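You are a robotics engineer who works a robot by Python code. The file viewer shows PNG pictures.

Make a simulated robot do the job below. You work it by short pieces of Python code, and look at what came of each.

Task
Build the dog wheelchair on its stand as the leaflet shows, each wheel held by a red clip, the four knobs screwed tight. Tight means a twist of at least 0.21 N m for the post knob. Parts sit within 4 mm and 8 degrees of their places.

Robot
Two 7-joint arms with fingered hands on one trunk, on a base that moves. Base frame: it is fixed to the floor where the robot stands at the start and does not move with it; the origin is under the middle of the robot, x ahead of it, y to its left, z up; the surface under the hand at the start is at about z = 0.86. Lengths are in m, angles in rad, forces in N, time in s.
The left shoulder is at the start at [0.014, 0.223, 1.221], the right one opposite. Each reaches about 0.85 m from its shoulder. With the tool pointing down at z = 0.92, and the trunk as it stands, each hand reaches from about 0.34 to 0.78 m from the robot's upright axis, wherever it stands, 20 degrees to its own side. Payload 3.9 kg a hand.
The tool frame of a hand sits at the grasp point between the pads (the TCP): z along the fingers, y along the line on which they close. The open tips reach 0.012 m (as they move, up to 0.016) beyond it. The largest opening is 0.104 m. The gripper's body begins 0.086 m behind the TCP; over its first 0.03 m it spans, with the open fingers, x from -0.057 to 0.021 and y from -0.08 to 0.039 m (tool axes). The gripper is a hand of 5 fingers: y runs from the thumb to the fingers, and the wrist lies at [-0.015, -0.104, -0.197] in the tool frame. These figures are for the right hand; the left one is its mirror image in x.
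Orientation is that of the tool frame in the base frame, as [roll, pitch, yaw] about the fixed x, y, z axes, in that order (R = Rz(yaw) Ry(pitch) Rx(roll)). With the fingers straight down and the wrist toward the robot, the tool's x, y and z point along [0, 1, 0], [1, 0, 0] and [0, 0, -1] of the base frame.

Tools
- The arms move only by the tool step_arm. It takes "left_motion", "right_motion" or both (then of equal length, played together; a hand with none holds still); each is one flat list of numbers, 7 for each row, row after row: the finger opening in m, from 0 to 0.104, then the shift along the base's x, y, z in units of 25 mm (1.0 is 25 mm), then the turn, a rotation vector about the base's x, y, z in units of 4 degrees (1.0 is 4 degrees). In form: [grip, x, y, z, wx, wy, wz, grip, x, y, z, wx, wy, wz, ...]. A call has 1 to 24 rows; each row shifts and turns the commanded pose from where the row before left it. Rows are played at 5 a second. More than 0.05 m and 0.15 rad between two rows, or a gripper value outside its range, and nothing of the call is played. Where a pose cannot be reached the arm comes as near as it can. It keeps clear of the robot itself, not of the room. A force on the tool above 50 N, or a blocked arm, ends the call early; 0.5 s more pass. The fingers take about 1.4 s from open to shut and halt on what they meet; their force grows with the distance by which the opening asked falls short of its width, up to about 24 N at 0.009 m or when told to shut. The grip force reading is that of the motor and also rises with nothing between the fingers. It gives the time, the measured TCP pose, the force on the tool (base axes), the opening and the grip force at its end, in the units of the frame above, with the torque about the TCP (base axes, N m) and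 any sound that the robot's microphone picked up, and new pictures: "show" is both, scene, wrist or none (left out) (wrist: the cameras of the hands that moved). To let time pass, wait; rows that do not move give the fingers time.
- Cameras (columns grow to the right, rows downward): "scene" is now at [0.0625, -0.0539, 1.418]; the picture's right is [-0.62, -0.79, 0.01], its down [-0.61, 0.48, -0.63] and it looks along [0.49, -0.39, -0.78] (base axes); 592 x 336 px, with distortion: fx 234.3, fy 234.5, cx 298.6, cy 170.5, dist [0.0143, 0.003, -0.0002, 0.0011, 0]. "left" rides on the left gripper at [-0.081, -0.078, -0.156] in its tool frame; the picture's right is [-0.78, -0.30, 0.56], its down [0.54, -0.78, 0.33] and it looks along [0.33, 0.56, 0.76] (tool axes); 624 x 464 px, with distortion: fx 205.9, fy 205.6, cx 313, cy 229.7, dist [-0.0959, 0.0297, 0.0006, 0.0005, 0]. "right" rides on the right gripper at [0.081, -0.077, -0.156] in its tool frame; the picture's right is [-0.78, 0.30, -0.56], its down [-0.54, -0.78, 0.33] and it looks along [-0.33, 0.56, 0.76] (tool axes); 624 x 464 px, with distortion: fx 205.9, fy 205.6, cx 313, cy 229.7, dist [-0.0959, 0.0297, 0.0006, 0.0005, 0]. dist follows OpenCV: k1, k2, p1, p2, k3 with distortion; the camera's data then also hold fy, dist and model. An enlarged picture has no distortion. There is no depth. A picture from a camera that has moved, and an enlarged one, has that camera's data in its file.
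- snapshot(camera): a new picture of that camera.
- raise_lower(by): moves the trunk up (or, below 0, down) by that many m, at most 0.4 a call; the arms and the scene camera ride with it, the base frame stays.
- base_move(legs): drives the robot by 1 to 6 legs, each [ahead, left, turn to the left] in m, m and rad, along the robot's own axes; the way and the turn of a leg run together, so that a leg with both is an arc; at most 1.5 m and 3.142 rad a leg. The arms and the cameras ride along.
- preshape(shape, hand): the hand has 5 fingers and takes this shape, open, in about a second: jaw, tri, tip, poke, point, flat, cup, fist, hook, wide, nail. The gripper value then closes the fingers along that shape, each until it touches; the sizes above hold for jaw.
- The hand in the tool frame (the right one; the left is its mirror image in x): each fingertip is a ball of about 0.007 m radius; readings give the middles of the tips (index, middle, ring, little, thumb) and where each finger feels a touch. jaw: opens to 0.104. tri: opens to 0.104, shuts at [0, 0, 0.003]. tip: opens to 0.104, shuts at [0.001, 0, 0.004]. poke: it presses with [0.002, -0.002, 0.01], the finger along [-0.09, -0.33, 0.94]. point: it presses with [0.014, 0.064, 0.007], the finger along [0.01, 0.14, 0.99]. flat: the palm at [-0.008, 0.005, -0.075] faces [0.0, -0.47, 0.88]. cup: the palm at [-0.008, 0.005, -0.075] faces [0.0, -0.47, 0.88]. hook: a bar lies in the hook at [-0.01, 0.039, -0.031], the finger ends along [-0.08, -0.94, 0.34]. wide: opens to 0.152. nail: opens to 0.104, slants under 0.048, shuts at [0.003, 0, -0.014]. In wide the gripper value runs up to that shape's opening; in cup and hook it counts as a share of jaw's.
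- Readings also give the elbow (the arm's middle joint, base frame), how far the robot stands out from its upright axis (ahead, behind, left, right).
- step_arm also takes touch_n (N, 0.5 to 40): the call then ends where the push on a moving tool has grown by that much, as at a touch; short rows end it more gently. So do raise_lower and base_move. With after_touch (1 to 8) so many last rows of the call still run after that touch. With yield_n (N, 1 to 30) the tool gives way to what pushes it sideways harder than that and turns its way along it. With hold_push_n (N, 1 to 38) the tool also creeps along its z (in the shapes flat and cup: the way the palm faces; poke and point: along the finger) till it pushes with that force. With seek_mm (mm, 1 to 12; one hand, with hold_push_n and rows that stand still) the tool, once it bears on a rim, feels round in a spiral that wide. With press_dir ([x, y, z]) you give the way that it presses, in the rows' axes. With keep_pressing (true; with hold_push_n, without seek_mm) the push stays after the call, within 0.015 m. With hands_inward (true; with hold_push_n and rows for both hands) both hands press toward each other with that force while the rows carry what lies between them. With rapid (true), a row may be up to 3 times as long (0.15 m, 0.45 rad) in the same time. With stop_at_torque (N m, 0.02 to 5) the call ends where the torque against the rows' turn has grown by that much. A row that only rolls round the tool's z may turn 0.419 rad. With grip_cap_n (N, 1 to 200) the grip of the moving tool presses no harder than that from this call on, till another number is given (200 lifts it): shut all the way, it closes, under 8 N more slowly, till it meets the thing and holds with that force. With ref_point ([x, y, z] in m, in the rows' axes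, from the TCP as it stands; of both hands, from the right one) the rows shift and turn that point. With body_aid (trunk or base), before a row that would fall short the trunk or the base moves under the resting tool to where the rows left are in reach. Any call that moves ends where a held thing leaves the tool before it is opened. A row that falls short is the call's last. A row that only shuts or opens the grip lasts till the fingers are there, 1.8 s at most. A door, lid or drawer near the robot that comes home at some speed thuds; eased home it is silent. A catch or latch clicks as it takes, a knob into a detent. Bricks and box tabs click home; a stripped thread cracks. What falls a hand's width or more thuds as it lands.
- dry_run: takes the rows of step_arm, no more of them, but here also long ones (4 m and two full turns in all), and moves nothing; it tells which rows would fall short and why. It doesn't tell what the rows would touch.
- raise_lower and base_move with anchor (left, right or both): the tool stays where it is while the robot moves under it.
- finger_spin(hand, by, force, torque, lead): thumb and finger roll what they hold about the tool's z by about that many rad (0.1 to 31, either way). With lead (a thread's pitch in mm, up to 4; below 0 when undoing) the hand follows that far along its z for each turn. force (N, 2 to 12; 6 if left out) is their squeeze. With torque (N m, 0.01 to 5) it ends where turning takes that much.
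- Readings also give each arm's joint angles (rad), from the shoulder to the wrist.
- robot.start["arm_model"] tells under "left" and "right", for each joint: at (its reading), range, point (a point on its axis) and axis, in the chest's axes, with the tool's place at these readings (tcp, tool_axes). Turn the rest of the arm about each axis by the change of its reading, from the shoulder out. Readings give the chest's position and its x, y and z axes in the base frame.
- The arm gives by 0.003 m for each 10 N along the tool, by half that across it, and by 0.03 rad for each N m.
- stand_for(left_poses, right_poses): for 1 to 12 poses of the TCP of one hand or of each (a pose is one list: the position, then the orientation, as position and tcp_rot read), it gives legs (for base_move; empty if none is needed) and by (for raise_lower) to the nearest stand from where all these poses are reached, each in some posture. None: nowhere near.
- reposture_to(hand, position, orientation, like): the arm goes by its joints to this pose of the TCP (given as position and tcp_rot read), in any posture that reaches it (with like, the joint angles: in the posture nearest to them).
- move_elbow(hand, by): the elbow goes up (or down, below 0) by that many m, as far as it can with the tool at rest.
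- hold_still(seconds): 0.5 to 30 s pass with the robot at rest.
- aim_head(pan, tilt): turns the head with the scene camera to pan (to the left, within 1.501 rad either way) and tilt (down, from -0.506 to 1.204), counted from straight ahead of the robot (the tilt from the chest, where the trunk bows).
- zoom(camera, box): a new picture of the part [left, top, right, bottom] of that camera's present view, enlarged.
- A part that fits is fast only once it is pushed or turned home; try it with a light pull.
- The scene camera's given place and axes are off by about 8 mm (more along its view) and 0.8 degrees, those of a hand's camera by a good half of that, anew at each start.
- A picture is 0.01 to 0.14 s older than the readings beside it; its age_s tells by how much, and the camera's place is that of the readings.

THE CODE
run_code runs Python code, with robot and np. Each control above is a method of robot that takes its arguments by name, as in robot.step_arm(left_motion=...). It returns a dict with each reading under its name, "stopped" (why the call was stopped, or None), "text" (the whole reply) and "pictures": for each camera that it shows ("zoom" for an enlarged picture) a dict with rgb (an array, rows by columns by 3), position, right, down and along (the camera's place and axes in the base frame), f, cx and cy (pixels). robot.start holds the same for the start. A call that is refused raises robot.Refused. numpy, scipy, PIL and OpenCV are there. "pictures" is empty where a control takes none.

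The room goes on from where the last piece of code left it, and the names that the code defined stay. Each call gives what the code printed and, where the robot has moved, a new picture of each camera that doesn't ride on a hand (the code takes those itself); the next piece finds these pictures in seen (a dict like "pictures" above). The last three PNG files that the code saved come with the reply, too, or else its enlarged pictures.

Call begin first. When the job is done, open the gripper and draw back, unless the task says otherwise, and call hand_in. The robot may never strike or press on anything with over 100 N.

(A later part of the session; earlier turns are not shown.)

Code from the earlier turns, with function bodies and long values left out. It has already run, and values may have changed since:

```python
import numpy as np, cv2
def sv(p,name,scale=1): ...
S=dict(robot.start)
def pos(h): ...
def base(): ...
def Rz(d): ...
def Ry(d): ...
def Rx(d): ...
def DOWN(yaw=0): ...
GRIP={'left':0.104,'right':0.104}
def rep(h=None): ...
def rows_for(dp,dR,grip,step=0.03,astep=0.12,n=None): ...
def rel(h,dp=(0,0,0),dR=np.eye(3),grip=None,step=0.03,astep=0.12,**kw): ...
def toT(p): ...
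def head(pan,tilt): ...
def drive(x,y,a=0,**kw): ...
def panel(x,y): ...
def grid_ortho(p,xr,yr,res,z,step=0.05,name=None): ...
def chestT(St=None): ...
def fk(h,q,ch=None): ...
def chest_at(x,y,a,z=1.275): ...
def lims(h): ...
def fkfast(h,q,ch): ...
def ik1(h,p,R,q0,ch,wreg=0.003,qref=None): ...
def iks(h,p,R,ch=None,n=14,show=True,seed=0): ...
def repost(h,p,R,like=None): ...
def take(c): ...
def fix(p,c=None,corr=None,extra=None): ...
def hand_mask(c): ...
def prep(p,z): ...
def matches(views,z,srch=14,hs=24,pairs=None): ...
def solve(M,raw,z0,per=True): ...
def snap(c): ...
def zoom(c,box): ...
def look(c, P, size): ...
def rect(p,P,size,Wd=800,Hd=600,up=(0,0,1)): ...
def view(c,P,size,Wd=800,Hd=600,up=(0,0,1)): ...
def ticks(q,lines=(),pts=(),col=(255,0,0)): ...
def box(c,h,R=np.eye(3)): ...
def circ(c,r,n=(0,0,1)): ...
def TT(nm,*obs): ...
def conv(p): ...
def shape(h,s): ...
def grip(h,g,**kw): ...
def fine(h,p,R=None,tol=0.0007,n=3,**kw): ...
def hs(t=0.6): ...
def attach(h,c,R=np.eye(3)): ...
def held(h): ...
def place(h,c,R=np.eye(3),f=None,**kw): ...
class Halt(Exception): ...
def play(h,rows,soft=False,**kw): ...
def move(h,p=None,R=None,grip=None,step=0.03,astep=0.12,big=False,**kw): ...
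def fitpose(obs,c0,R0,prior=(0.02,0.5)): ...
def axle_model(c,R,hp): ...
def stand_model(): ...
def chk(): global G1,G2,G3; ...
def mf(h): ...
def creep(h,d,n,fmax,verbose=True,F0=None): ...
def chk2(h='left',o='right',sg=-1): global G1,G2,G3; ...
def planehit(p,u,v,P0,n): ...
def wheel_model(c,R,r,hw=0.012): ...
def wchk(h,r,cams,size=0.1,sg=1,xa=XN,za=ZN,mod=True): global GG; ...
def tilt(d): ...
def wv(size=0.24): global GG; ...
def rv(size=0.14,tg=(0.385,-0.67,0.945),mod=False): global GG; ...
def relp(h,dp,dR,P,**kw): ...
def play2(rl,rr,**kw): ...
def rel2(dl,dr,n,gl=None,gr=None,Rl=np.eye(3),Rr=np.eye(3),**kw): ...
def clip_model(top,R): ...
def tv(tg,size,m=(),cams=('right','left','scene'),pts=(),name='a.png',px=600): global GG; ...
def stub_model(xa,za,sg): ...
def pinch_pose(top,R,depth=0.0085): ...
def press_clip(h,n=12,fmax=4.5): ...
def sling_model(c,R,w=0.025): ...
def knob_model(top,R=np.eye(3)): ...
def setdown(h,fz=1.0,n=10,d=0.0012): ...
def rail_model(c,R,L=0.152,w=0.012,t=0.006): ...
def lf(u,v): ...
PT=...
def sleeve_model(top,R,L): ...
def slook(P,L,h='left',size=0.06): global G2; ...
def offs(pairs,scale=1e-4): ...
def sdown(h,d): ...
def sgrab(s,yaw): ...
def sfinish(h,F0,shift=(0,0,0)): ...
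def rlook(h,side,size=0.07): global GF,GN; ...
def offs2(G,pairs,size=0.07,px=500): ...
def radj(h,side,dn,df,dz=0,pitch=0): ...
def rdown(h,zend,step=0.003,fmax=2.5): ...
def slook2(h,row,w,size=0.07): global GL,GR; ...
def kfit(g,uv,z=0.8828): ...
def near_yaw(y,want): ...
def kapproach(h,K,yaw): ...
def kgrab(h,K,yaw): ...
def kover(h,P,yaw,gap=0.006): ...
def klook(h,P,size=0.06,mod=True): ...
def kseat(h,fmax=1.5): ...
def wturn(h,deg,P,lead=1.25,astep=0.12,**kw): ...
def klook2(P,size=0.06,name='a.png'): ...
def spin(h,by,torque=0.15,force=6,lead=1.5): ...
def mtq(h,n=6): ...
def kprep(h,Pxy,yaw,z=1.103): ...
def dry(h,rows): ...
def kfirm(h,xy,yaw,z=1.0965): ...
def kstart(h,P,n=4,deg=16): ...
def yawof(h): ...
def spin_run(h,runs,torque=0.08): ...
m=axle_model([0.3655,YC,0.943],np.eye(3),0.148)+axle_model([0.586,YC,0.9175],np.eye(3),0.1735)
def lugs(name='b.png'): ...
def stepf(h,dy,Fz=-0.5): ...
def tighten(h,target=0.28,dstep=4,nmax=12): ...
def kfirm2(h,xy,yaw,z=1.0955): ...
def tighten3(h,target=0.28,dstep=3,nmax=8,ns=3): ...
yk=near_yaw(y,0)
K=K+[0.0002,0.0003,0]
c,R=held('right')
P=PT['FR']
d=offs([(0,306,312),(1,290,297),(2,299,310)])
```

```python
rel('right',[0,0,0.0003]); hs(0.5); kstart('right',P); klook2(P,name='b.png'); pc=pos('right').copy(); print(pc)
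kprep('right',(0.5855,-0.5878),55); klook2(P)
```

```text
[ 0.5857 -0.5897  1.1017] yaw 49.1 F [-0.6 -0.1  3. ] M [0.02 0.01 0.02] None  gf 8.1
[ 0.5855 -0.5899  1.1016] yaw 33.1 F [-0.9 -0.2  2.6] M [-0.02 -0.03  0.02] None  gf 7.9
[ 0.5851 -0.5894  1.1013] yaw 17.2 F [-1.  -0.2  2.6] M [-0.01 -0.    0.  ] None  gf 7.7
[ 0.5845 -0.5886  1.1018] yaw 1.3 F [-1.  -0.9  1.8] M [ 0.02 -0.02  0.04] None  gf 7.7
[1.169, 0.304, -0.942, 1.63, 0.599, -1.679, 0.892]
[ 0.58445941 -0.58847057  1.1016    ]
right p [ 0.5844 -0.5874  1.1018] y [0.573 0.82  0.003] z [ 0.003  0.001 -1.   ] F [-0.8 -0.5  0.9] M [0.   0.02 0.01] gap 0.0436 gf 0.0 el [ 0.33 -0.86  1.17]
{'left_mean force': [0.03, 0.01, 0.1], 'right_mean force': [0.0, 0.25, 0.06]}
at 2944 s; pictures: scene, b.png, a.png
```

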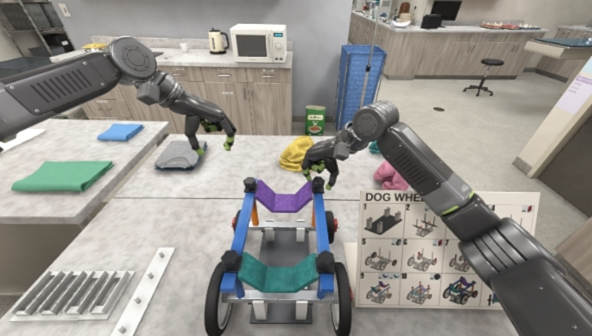

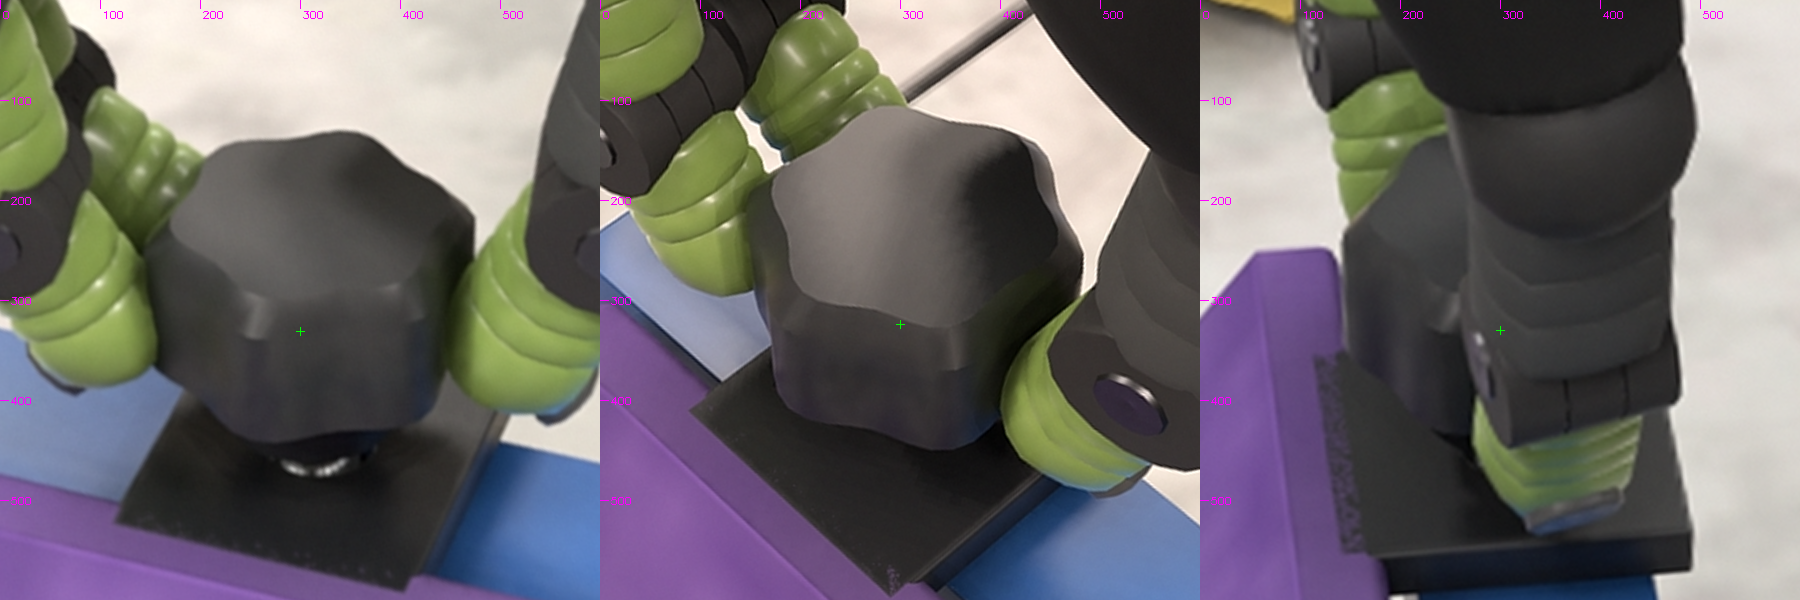

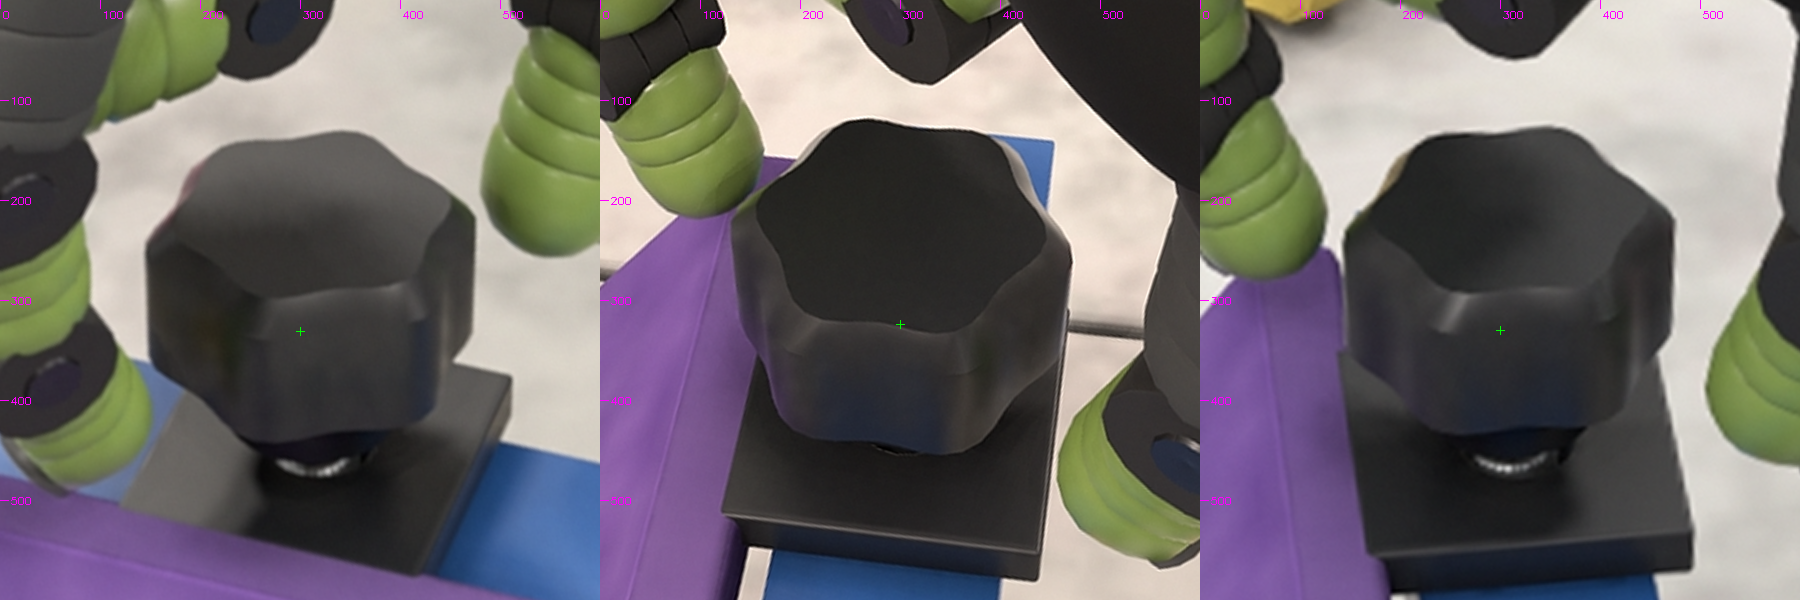

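```python
rel('right',[0.0002,0.0010,0])
spin_run('right',[6.3]); klook2(P,name='b.png')
spin_run('right',[6,3,1.5,1.5,1.5,1.5]); klook2(P); rep('right')
```

```text
[ 0.5836 -0.5873  1.1018] {'fingers rolled': 6.266, 'strokes': 10} None [-0.01  0.01  0.02]
[ 0.5857 -0.5864  1.0995] {'fingers rolled': 5.986, 'strokes': 9} None [-0.02  0.   -0.03]
[ 0.5847 -0.5876  1.0997] {'fingers rolled': 2.967, 'strokes': 5} None [ 0.02 -0.    0.  ]
[ 0.5845 -0.5875  1.0997] {'fingers rolled': 1.466, 'strokes': 3} None [ 0.01 -0.01  0.  ]
[ 0.5848 -0.5876  1.0992] {'fingers rolled': 1.344, 'strokes': 3} the twist at the wrist rose to the torque asked for [ 0.01 -0.01 -0.03]
yaw 54.84690238576297
right p [ 0.5848 -0.5876  1.0992] y [0.576 0.818 0.008] z [ 0.009  0.003 -1.   ] F [0.4 1.1 0.4] M [-0.01 -0.    0.03] gap 0.0373 gf 0.1 el [ 0.33 -0.86  1.16]
{'left_mean force': [0.21, -0.04, 0.02], 'right_mean force': [0.17, 0.1, 0.02]}
at 3020 s; pictures: scene, b.png, a.png
```

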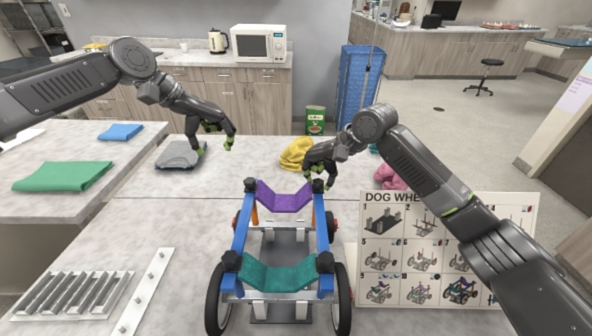

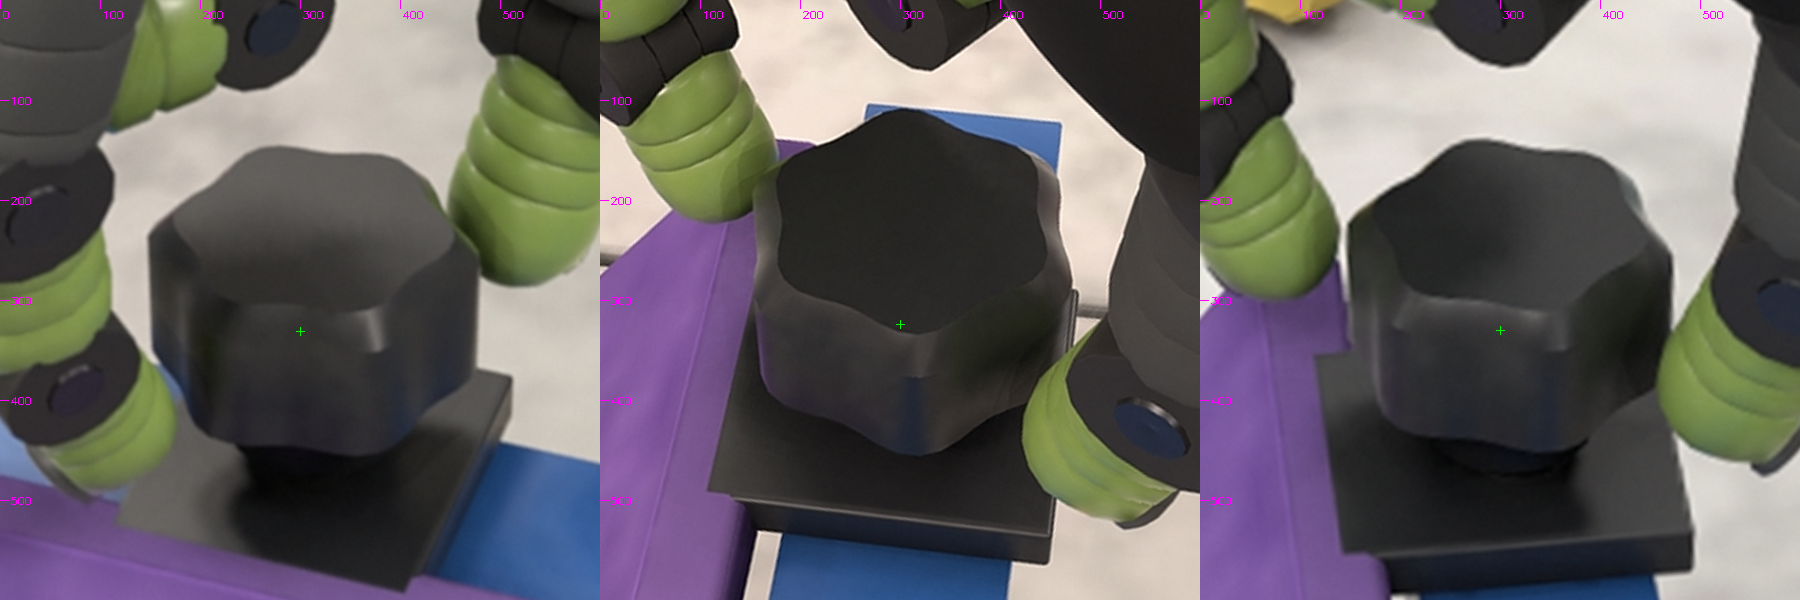

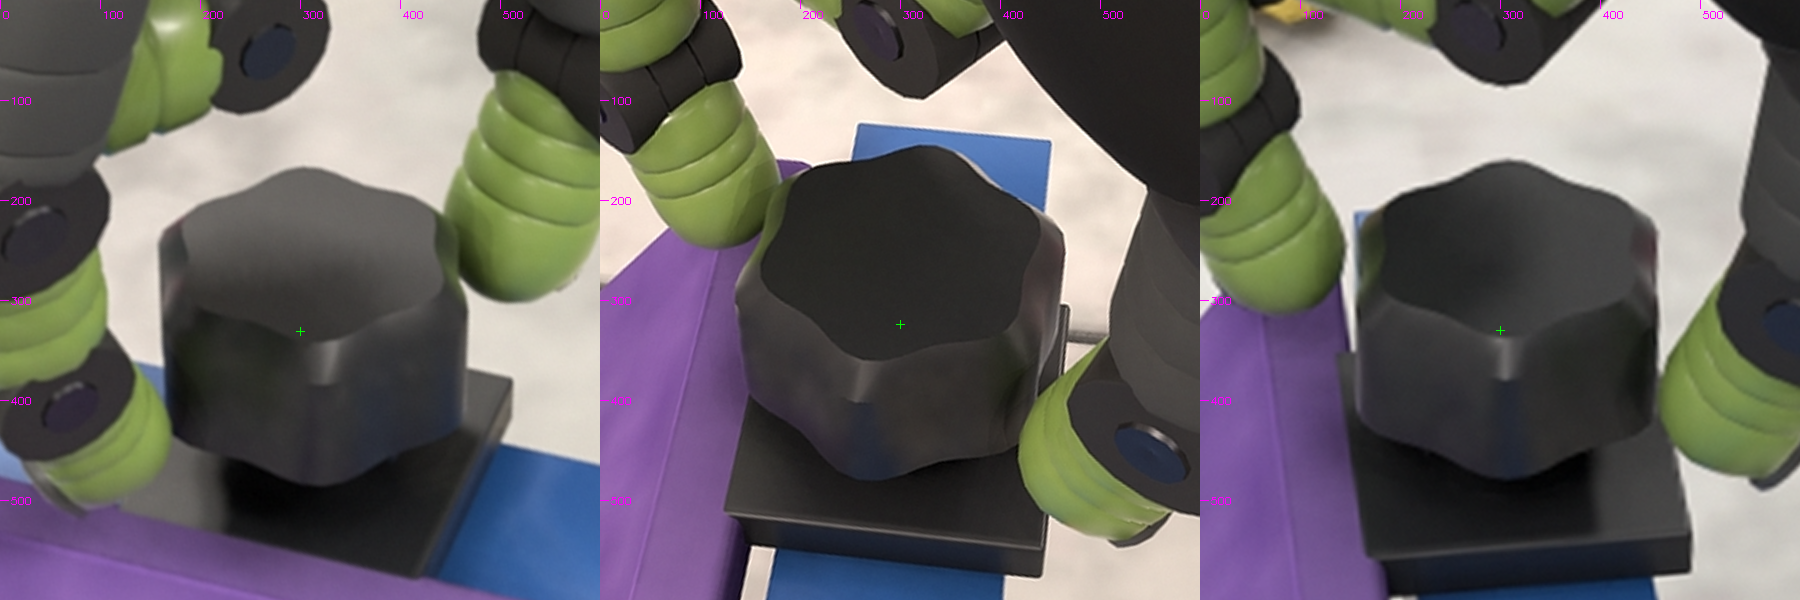

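```python
c,y=kfit(GG[2],[(308,162),(428,208),(428,296),(305,337),(185,293),(186,205)],z=1.102)
c2,y2=kfit(GG[1],[(330,148),(438,226),(408,335),(264,360),(161,281),(200,175)],z=1.102)
yk=near_yaw((y+y2)/2,-50); print(yk)
grip('right',0.046); rel('right',[0,0,0.06],step=0.02)
move('right',[0.55,-0.67,1.20],DOWN(60),step=0.025,astep=0.08)
drive(0.035,-0.655)
move('left',[P[0],P[1],1.19],DOWN(yk),step=0.025,astep=0.08)
move('left',[P[0],P[1],1.145],DOWN(yk),step=0.025,astep=0.08); head(0.1,0.65); hs(0.6); rep(); print(S['left_joint angles'],S['left_shape'])
tv(P+[0,0,0.011],0.07,cams=('left','right','scene'),pts=[P+[0,0,0.011]])
iks('left',P+[0,0,0.005],DOWN(-105))
```

```text
centre [ 0.5854 -0.5883  1.102 ] flat yaw 22.2 r [0.0138 0.0138 0.0139 0.0133 0.0137 0.0139]
centre [ 0.5865 -0.5876  1.102 ] flat yaw 22.6 r [0.014  0.014  0.0144 0.0135 0.0139 0.0142]
-37.58483248347243
base [ 0.038 -0.654 -0.001] None
left p [ 0.5844 -0.5884  1.1439] y [ 0.794 -0.607 -0.002] z [-0.002  0.    -1.   ] F [-0.6  0.8 -0.3] M [ 0.04 -0.01 -0.03] gap 0.0464 gf 0.2 el [ 0.32 -0.28  1.38]
right p [ 0.5589 -0.79    1.202 ] y [0.49  0.871 0.003] z [ 0.     0.003 -1.   ] F [0.6 0.4 0.2] M [-0.03 -0.02  0.  ] gap 0.0456 gf 0.2 el [ 0.33 -1.04  1.21]
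{'left_mean force': [0.07, -0.02, -0.37], 'right_mean force': [0.12, 0.14, 0.01]}
[1.943, 0.545, -1.899, 1.585, 1.632, -0.838, 0.426] tri
m 0.70 [ 1.73  0.32 -1.87  0.94 -0.67  1.3   1.76] el [ 0.36 -0.34  1.32] wr [ 0.63 -0.49  1.29]
m 0.67 [ 1.68  0.34 -1.74  0.94 -0.79  1.33  1.81] el [ 0.37 -0.34  1.31] wr [ 0.63 -0.49  1.29]
m 0.32 [ 1.32  0.25 -0.89  0.94 -1.53  1.68  1.96] el [ 0.37 -0.36  1.21] wr [ 0.63 -0.49  1.29]
m 0.32 [ 1.32  0.24 -0.88  0.94 -1.54  1.69  1.96] el [ 0.37 -0.36  1.21] wr [ 0.63 -0.49  1.29]
m 0.31 [ 1.88  0.25 -2.26  0.94 -0.28  1.21  1.59] el [ 0.36 -0.36  1.36] wr [ 0.63 -0.49  1.29]
m 0.27 [ 1.28  0.21 -0.77  0.94  1.5  -1.74 -1.19] el [ 0.36 -0.37  1.2 ] wr [ 0.63 -0.49  1.29]
m 0.23 [ 1.26  0.18 -0.69  0.94 -1.71  1.78  1.95] el [ 0.36 -0.38  1.19] wr [ 0.63 -0.49  1.29]
m 0.20 [ 1.24  0.16 -0.63  0.94  1.37 -1.81 -1.19] el [ 0.36 -0.39  1.19] wr [ 0.63 -0.49  1.29]
at 3030 s; pictures: scene, a.png
```

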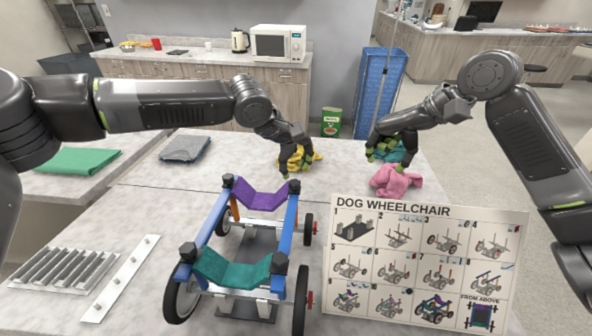

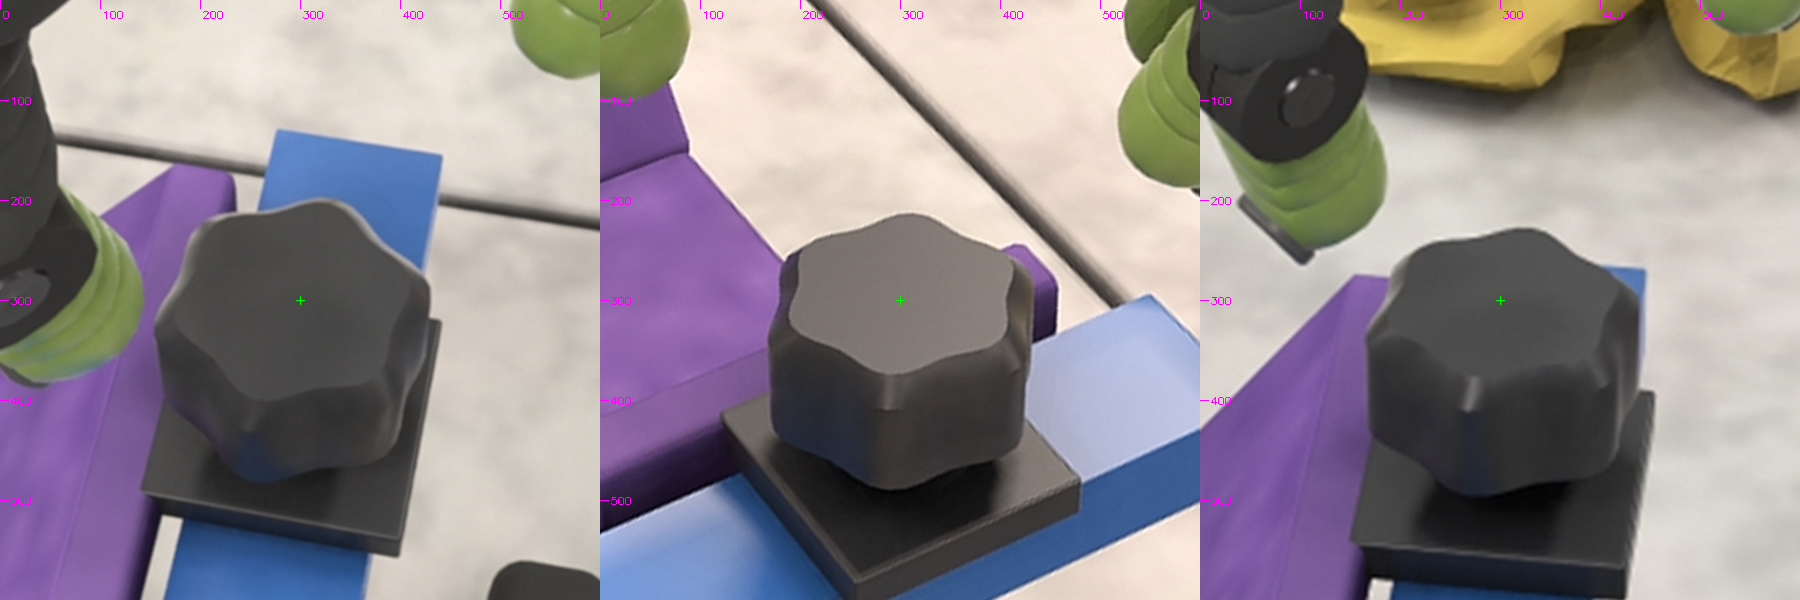

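```python
fine('left',np.array([0.5858,-0.5872,1.0955]),DOWN(yk),step=0.012); hs(0.6)
print(mtq('left',5)[0].round(3))
for g,cap in((0.018,6),(0.012,16)):
    grip('left',g,grip_cap_n=cap); hs(0.8); F=mf('left'); print(cap,pos('left').round(4),F.round(1),S['left_finger_gap'],S['left_grasp_force'],S.get('left_touch'))
    rel('left',np.clip(F*0.0002,-0.001,0.001))
grip('left',0.008,grip_cap_n=24); hs(1.0); rep('left')
tighten3('left',0.28,4,8)
klook2(P)
```

```text
[-0.004  0.009  0.008]
6 [ 0.5851 -0.5885  1.0975] [ 0.1  0.1 -0.1] 0.0234 6.4 [[-0.0069, 0.0129, 0.0037], [0.0066, 0.0129, 0.0047], None, None, [0.0013, -0.0162, 0.0029]]
16 [ 0.5848 -0.5885  1.0974] [-0.5 -2.3  0. ] 0.0222 15.9 [[-0.0071, 0.0137, 0.004], [0.0065, 0.014, 0.0042], None, None, [0.002, -0.0163, 0.0029]]
left p [ 0.5828 -0.5885  1.0986] y [ 0.796 -0.605  0.01 ] z [ 0.007 -0.007 -1.   ] F [ 0.5 -2.2  0.4] M [ 0.04 -0.    0.04] gap 0.0201 gf 24.4 el [ 0.33 -0.27  1.36]
{'left_mean force': [-0.68, -1.75, -0.09], 'left_touch': [[-0.0056, 0.0125, 0.0038], [0.0073, 0.0142, 0.0037], None, None, [0.0014, -0.0161, 0.003]], 'right_mean force': [-0.16, 0.0, 0.29]}
yaw -41.3 Mz 0.095 F [-0.8 -1.2 -0.1] gap 0.0203 gf 23.5  [ 0.5842 -0.5883  1.0974] [[-0.006, 0.014], [0.007, 0.014], [-0.0, -0.016]]
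yaw -45.1 Mz 0.118 F [-1.6 -1.9  0.1] gap 0.0204 gf 23.8  [ 0.584  -0.5884  1.0971] [[-0.006, 0.014], [0.008, 0.014], [0.001, -0.016]]
yaw -49.3 Mz 0.13 F [-2.6 -1.6 -0. ] gap 0.02 gf 24.1  [ 0.5843 -0.5879  1.0972] [[-0.006, 0.013], [0.008, 0.014], [0.001, -0.015]]
yaw -53.2 Mz 0.145 F [-2.4 -0.2  0.1] gap 0.0201 gf 24.6  [ 0.584  -0.5881  1.0971] [[-0.007, 0.012], [0.008, 0.014], [0.002, -0.015]]
yaw -57.3 Mz 0.122 F [-1.6 -1.6 -0.2] gap 0.02 gf 24.5  [ 0.5837 -0.588   1.0971] [[-0.007, 0.013], [0.008, 0.014], [0.002, -0.016]]
yaw -61.2 Mz 0.165 F [-2.5  0.5  0.2] gap 0.0197 gf 23.6  [ 0.5841 -0.5881  1.0972] [[-0.007, 0.012], [0.008, 0.014], [0.0, -0.016]]
yaw -65.1 Mz 0.192 F [-3.2  0.6  0.2] gap 0.0196 gf 23.5  [ 0.5843 -0.588   1.097 ] [[-0.008, 0.012], [0.008, 0.014], [-0.0, -0.016]]
yaw -69.1 Mz 0.162 F [-2.2  0.1  0.1] gap 0.0196 gf 24.0  [ 0.5841 -0.5878  1.0972] [[-0.008, 0.012], [0.007, 0.014], [0.0, -0.016]]
at 3060 s; pictures: scene, a.png
```

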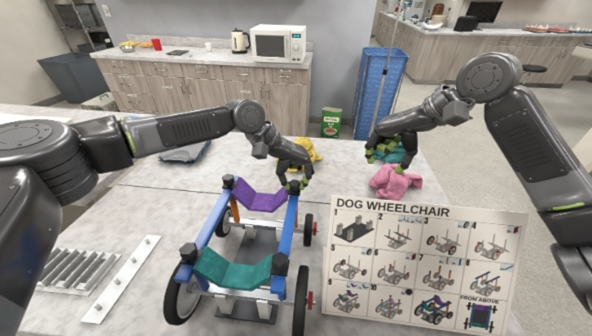

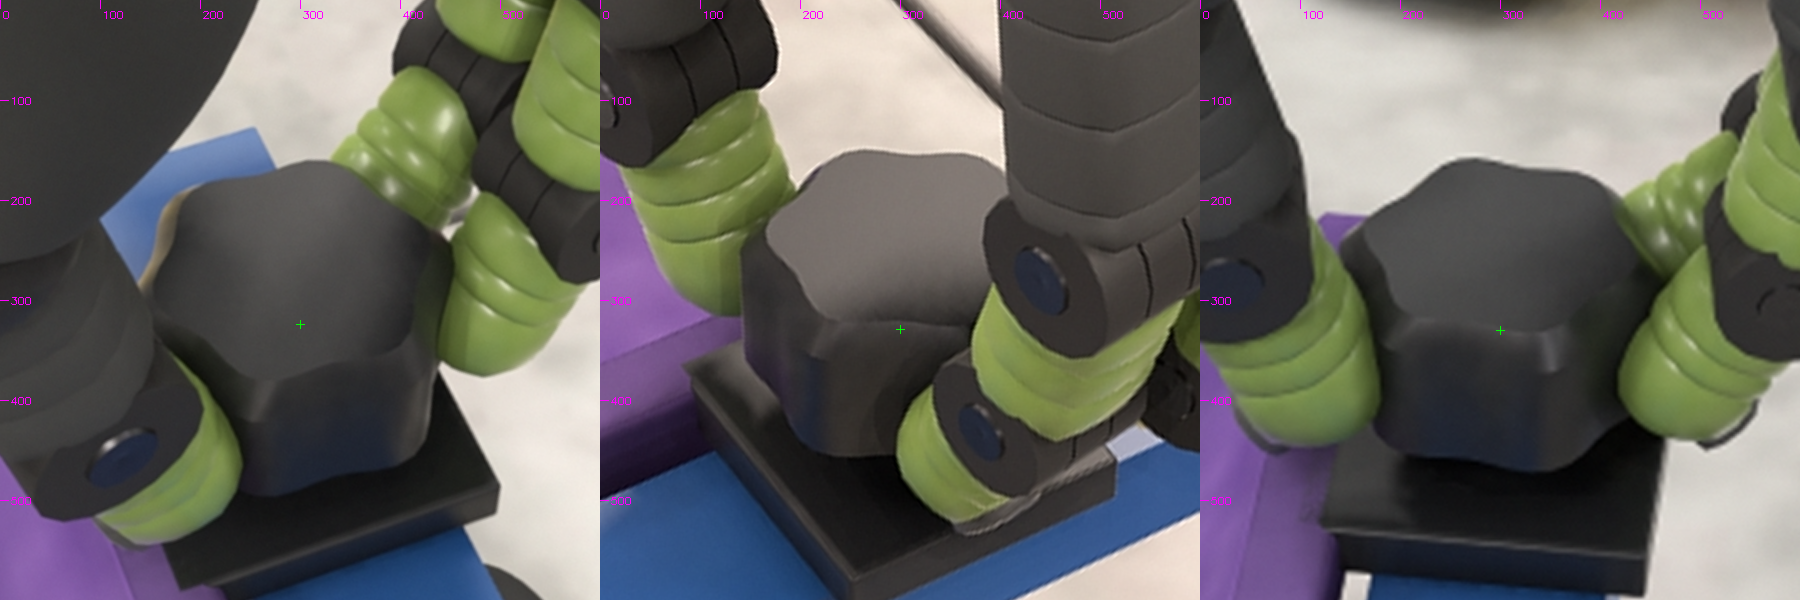

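```python
tighten3('left',0.29,4,10); print(S['left_joint angles'])
if GRIP['left']<0.04: print(mtq('left',8))
klook2(P)
```

```text
yaw -73.0 Mz 0.143 F [-4.  -1.7  0.1] gap 0.0202 gf 23.8  [ 0.5834 -0.5882  1.0977] [[-0.005, 0.013], [0.008, 0.014], [0.001, -0.017]]
yaw -77.1 Mz 0.218 F [-2.7 -1.2  0.2] gap 0.0201 gf 24.0  [ 0.5832 -0.588   1.0976] [[-0.005, 0.011], [0.007, 0.014], [0.001, -0.017]]
yaw -81.1 Mz 0.12 F [-0.6  0.8 -0.1] gap 0.0196 gf 24.0  [ 0.5847 -0.5871  1.0986] [[-0.006, 0.014], [0.006, 0.014], [0.002, -0.017]]
slip guard -> open
[1.625, 0.508, -1.616, 1.26, 2.068, -1.066, -0.789]
at 3069 s; pictures: scene, a.png
```

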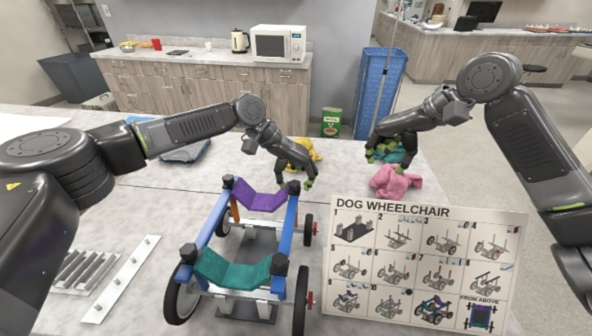

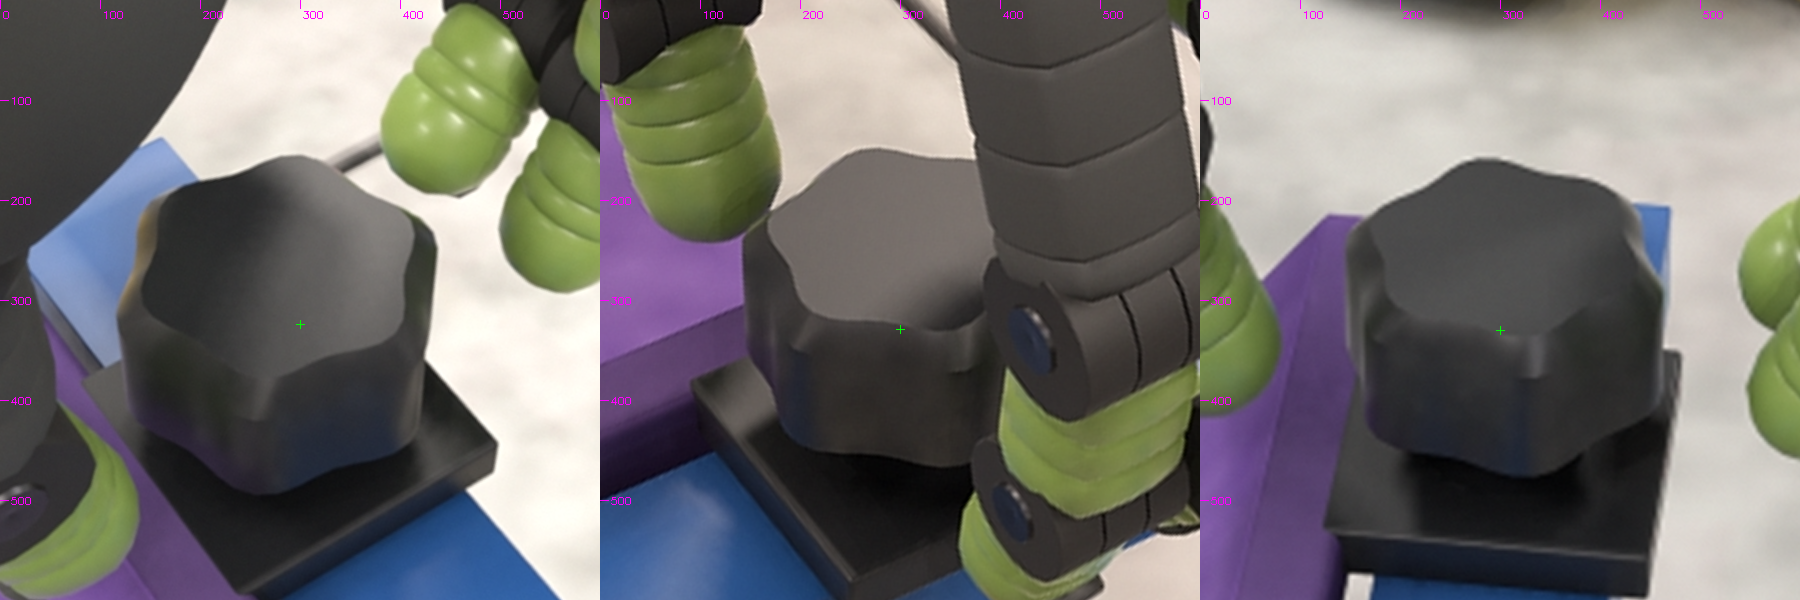

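```python
c,y=kfit(GG[2],[(285,160),(412,186),(440,280),(332,336),(205,310),(175,218)],z=1.102)
c2,y2=kfit(GG[0],[(298,160),(413,228),(395,332),(260,377),(142,303),(166,197)],z=1.102)
yk=near_yaw((y+y2)/2,-70); print(yk)
fine('left',np.array([0.5855,-0.5872,1.0950]),DOWN(yk),step=0.012,astep=0.06); hs(0.6)
print(mtq('left',5)[0].round(3))
for g,cap in((0.018,6),(0.012,16)):
    grip('left',g,grip_cap_n=cap); hs(0.8); F=mf('left'); print(cap,pos('left').round(4),F.round(1),S['left_finger_gap'],S['left_grasp_force'],S.get('left_touch'))
    rel('left',np.clip(F*0.0002,-0.001,0.001))
grip('left',0.008,grip_cap_n=24); hs(1.0); rep('left')
tighten3('left',0.29,3,10,ns=4); print(S['left_joint angles'])
klook2(P)
```

```text
centre [ 0.586  -0.5885  1.102 ] flat yaw -12.0 r [0.0138 0.0141 0.0139 0.0135 0.0138 0.014 ]
centre [ 0.5864 -0.5855  1.102 ] flat yaw -12.6 r [0.0135 0.0139 0.0137 0.0135 0.0139 0.0141]
-72.276489635858
[ 0.005 -0.007 -0.012]
6 [ 0.5851 -0.5865  1.0936] [ 0.3 -0.2 -0.1] 0.0267 6.1 [[-0.0075, 0.0151, 0.0039], [0.0078, 0.0149, 0.0043], None, None, [0.0003, -0.0148, 0.0031]]
16 [ 0.585  -0.5865  1.0938] [0.2 0.  0.3] 0.0241 10.9 [[-0.0086, 0.0146, 0.0035], [0.0085, 0.0148, 0.0035], None, None, [-0.0001, -0.0146, 0.0031]]
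left p [ 0.5847 -0.5862  1.0937] y [ 0.299 -0.954  0.002] z [ 0.003 -0.001 -1.   ] F [ 1.8 -1.1 -0.1] M [-0.03 -0.03  0.  ] gap 0.0215 gf 23.1 el [ 0.34 -0.28  1.31]
{'left_mean force': [1.72, -1.63, 0.14], 'left_touch': [[-0.0082, 0.0157, 0.0044], [0.0072, 0.0152, 0.0041], None, None, [0.0002, -0.0153, 0.003]], 'right_mean force': [-0.23, -0.15, 0.01]}
yaw -75.5 Mz -0.026 F [2.6 0.8 0.6] gap 0.021 gf 24.4  [ 0.5846 -0.5866  1.0937] [[-0.007, 0.014], [0.009, 0.015], [0.0, -0.015]]
yaw -78.1 Mz 0.034 F [2.4 0.9 0.4] gap 0.0208 gf 23.7  [ 0.5861 -0.587   1.0941] [[-0.007, 0.015], [0.009, 0.014], [-0.002, -0.014]]
yaw -81.3 Mz 0.08 F [1.6 0.7 0.8] gap 0.0211 gf 23.8  [ 0.5858 -0.587   1.094 ] [[-0.007, 0.015], [0.009, 0.014], [-0.002, -0.015]]
yaw -84.0 Mz 0.182 F [ 2.9 -0.9 -0.3] gap 0.0206 gf 24.6  [ 0.5858 -0.5871  1.0942] [[-0.007, 0.015], [0.007, 0.016], [0.0, -0.015]]
yaw -87.0 Mz 0.212 F [2.4 0.3 0.3] gap 0.0206 gf 24.3  [ 0.5859 -0.5872  1.0941] [[-0.007, 0.015], [0.006, 0.014], [0.001, -0.014]]
yaw -89.8 Mz 0.242 F [2.7 0.7 0.1] gap 0.0206 gf 24.5  [ 0.5859 -0.5873  1.0943] [[-0.007, 0.015], [0.007, 0.015], [0.0, -0.015]]
yaw -92.7 Mz 0.222 F [ 3.6 -1.2 -0. ] gap 0.0201 gf 24.3  [ 0.5859 -0.5873  1.0943] [[-0.006, 0.015], [0.006, 0.015], [-0.0, -0.016]]
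yaw -96.0 Mz 0.258 F [ 3.9 -1.1 -0.1] gap 0.0204 gf 23.7  [ 0.586  -0.5869  1.0945] [[-0.008, 0.014], [0.006, 0.015], [-0.001, -0.015]]
yaw -98.5 Mz 0.28 F [ 4.7 -0.7 -0.2] gap 0.0205 gf 24.1  [ 0.5859 -0.5869  1.0945] [[-0.008, 0.014], [0.007, 0.015], [-0.002, -0.015]]
yaw -101.8 Mz 0.254 F [3.4 0.4 0.1] gap 0.0216 gf 24.3  [ 0.5856 -0.5873  1.0935] [[-0.006, 0.016], [0.009, 0.014], [-0.0, -0.015]]
[1.588, 0.386, -1.559, 1.009, 2.18, -1.34, -1.22]
at 3108 s; pictures: scene, a.png
```

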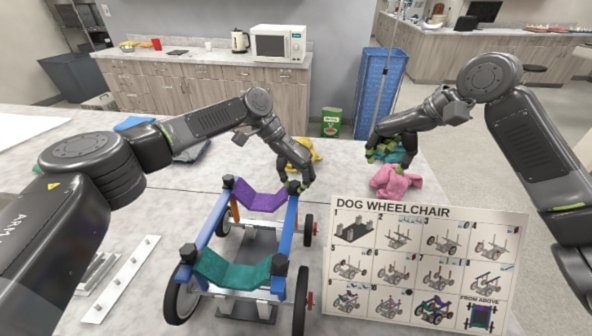

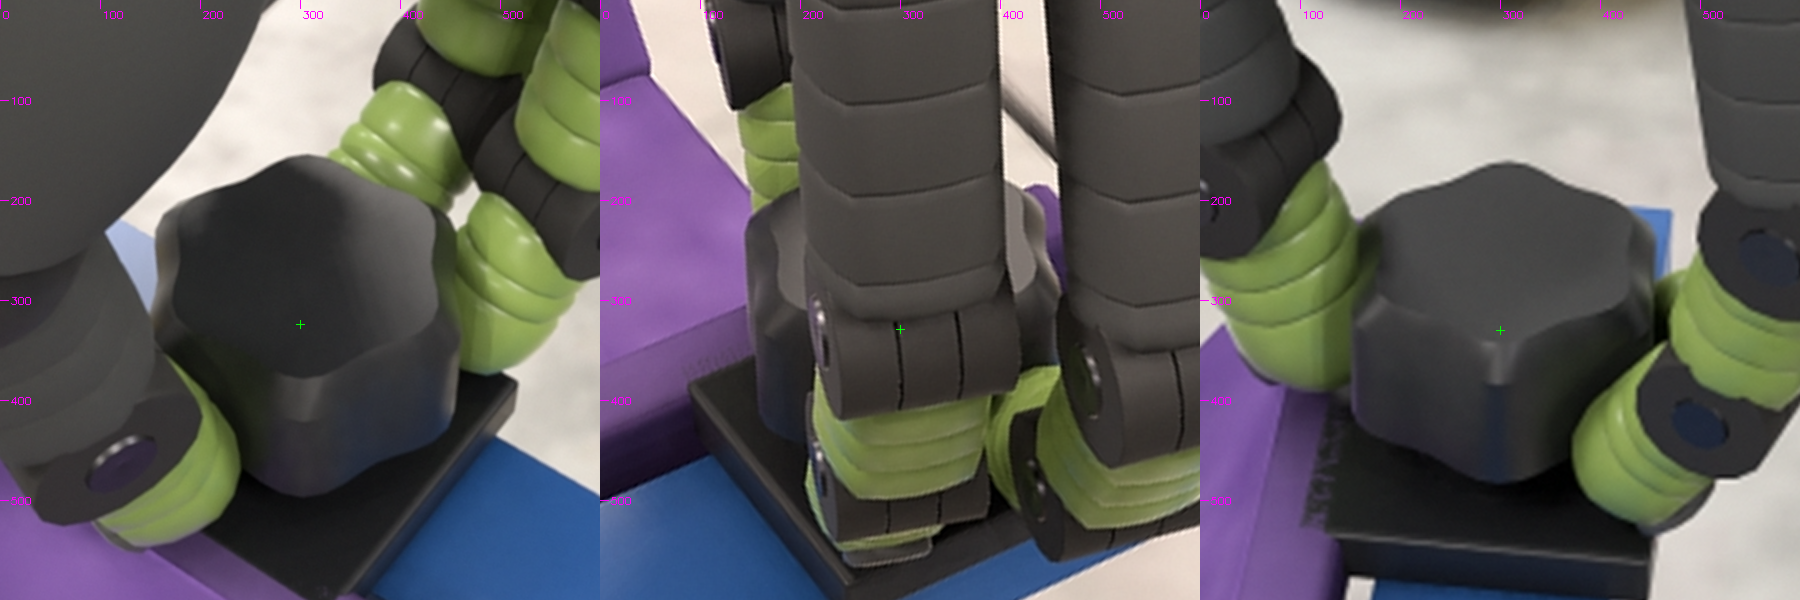

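```python
tighten3('left',0.32,3,5,ns=4); print(S['left_joint angles'])
if GRIP['left']<0.04: print(mtq('left',10))
klook2(P)
```

```text
yaw -104.9 Mz 0.306 F [ 2.5  1.7 -0.1] gap 0.0206 gf 24.4  [ 0.5858 -0.5875  1.0935] [[-0.008, 0.013], [0.008, 0.014], [0.002, -0.015]]
yaw -108.0 Mz 0.268 F [ 0.3 -0.8  0.1] gap 0.0209 gf 24.2  [ 0.5848 -0.5872  1.0934] [[-0.007, 0.014], [0.007, 0.014], [0.002, -0.015]]
yaw -110.6 Mz 0.258 F [ 1.5 -1.2  0.2] gap 0.0211 gf 24.0  [ 0.5849 -0.5874  1.0933] [[-0.008, 0.014], [0.007, 0.014], [0.001, -0.015]]
yaw -113.8 Mz 0.316 F [ 1.9 -1.1  0.2] gap 0.0209 gf 23.3  [ 0.586  -0.5863  1.0937] [[-0.006, 0.015], [0.008, 0.015], [-0.0, -0.015]]
yaw -116.6 Mz 0.302 F [ 2.9 -0.4 -0.1] gap 0.0208 gf 23.8  [ 0.585  -0.587   1.0949] [[-0.008, 0.014], [0.006, 0.015], [0.001, -0.016]]
[1.576, 0.267, -1.522, 0.798, 2.189, -1.56, -1.499]
(array([-0.00241287, -0.03525873,  0.249     ]), array([0.01745841, 0.0208855 , 0.04392038]), array([ 3.92363891, -0.87964693, -0.15      ]))
at 3127 s; pictures: scene, a.png
```

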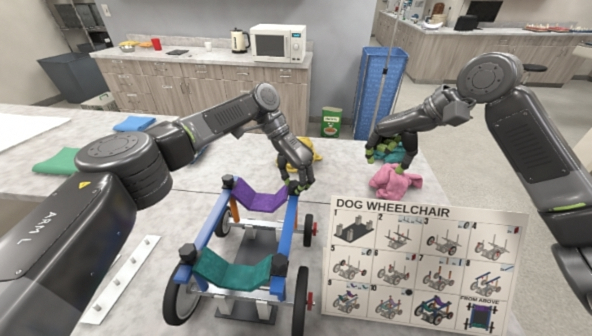

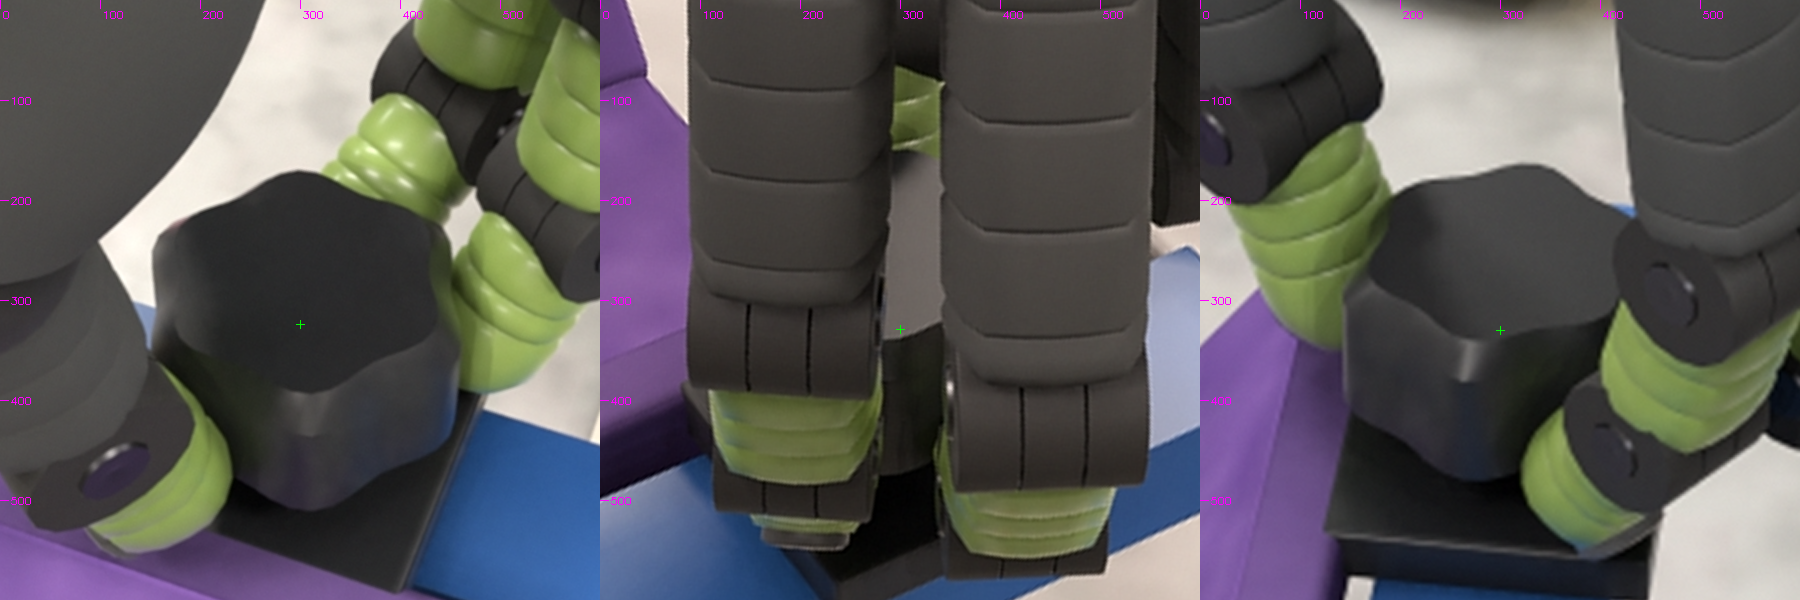

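```python
grip('left',0.046); hs(0.5); print(mtq('left',5)[0].round(3))
rel('left',[0,0,0.06],Rz(10),step=0.02,astep=0.06); move('left',[0.55,-0.50,1.20],DOWN(-60),step=0.025,astep=0.08)
drive(-0.02,-0.475); head(0,0.75); hs(0.6); rep()
A=[view('scene',PT[k]+[0,0,0.011],0.07,450,450) for k in('NL','NR','FL','FR')]
sv(np.hstack([ticks(g,[],[PT[k]+[0,0,0.011]]) for g,k in zip(A,('NL','NR','FL','FR'))]),'c.png'); KV=A
lugs()
tv(np.array([0.47,-0.5,1.0]),0.46,m,cams=('scene',),px=1000)
```

```text
[0.007 0.003 0.   ]
base [-0.014 -0.475  0.004] None
left p [ 0.4951 -0.3224  1.1976] y [ 0.503 -0.864  0.001] z [ 0.004  0.001 -1.   ] F [-0.6  0.5  0.2] M [-0.01 -0.    0.04] gap 0.0451 gf 0.0 el [ 0.22 -0.03  1.35]
right p [ 0.5009 -0.6104  1.206 ] y [0.49  0.872 0.001] z [ 0.001  0.    -1.   ] F [ 0.7  0.1 -0.6] M [0.02 0.02 0.02] gap 0.0456 gf 0.0 el [ 0.27 -0.86  1.22]
{'left_mean force': [0.02, 0.27, -0.21], 'right_mean force': [-0.46, 0.09, 0.24]}
at 3141 s; pictures: scene, c.png, b.png, a.png
```

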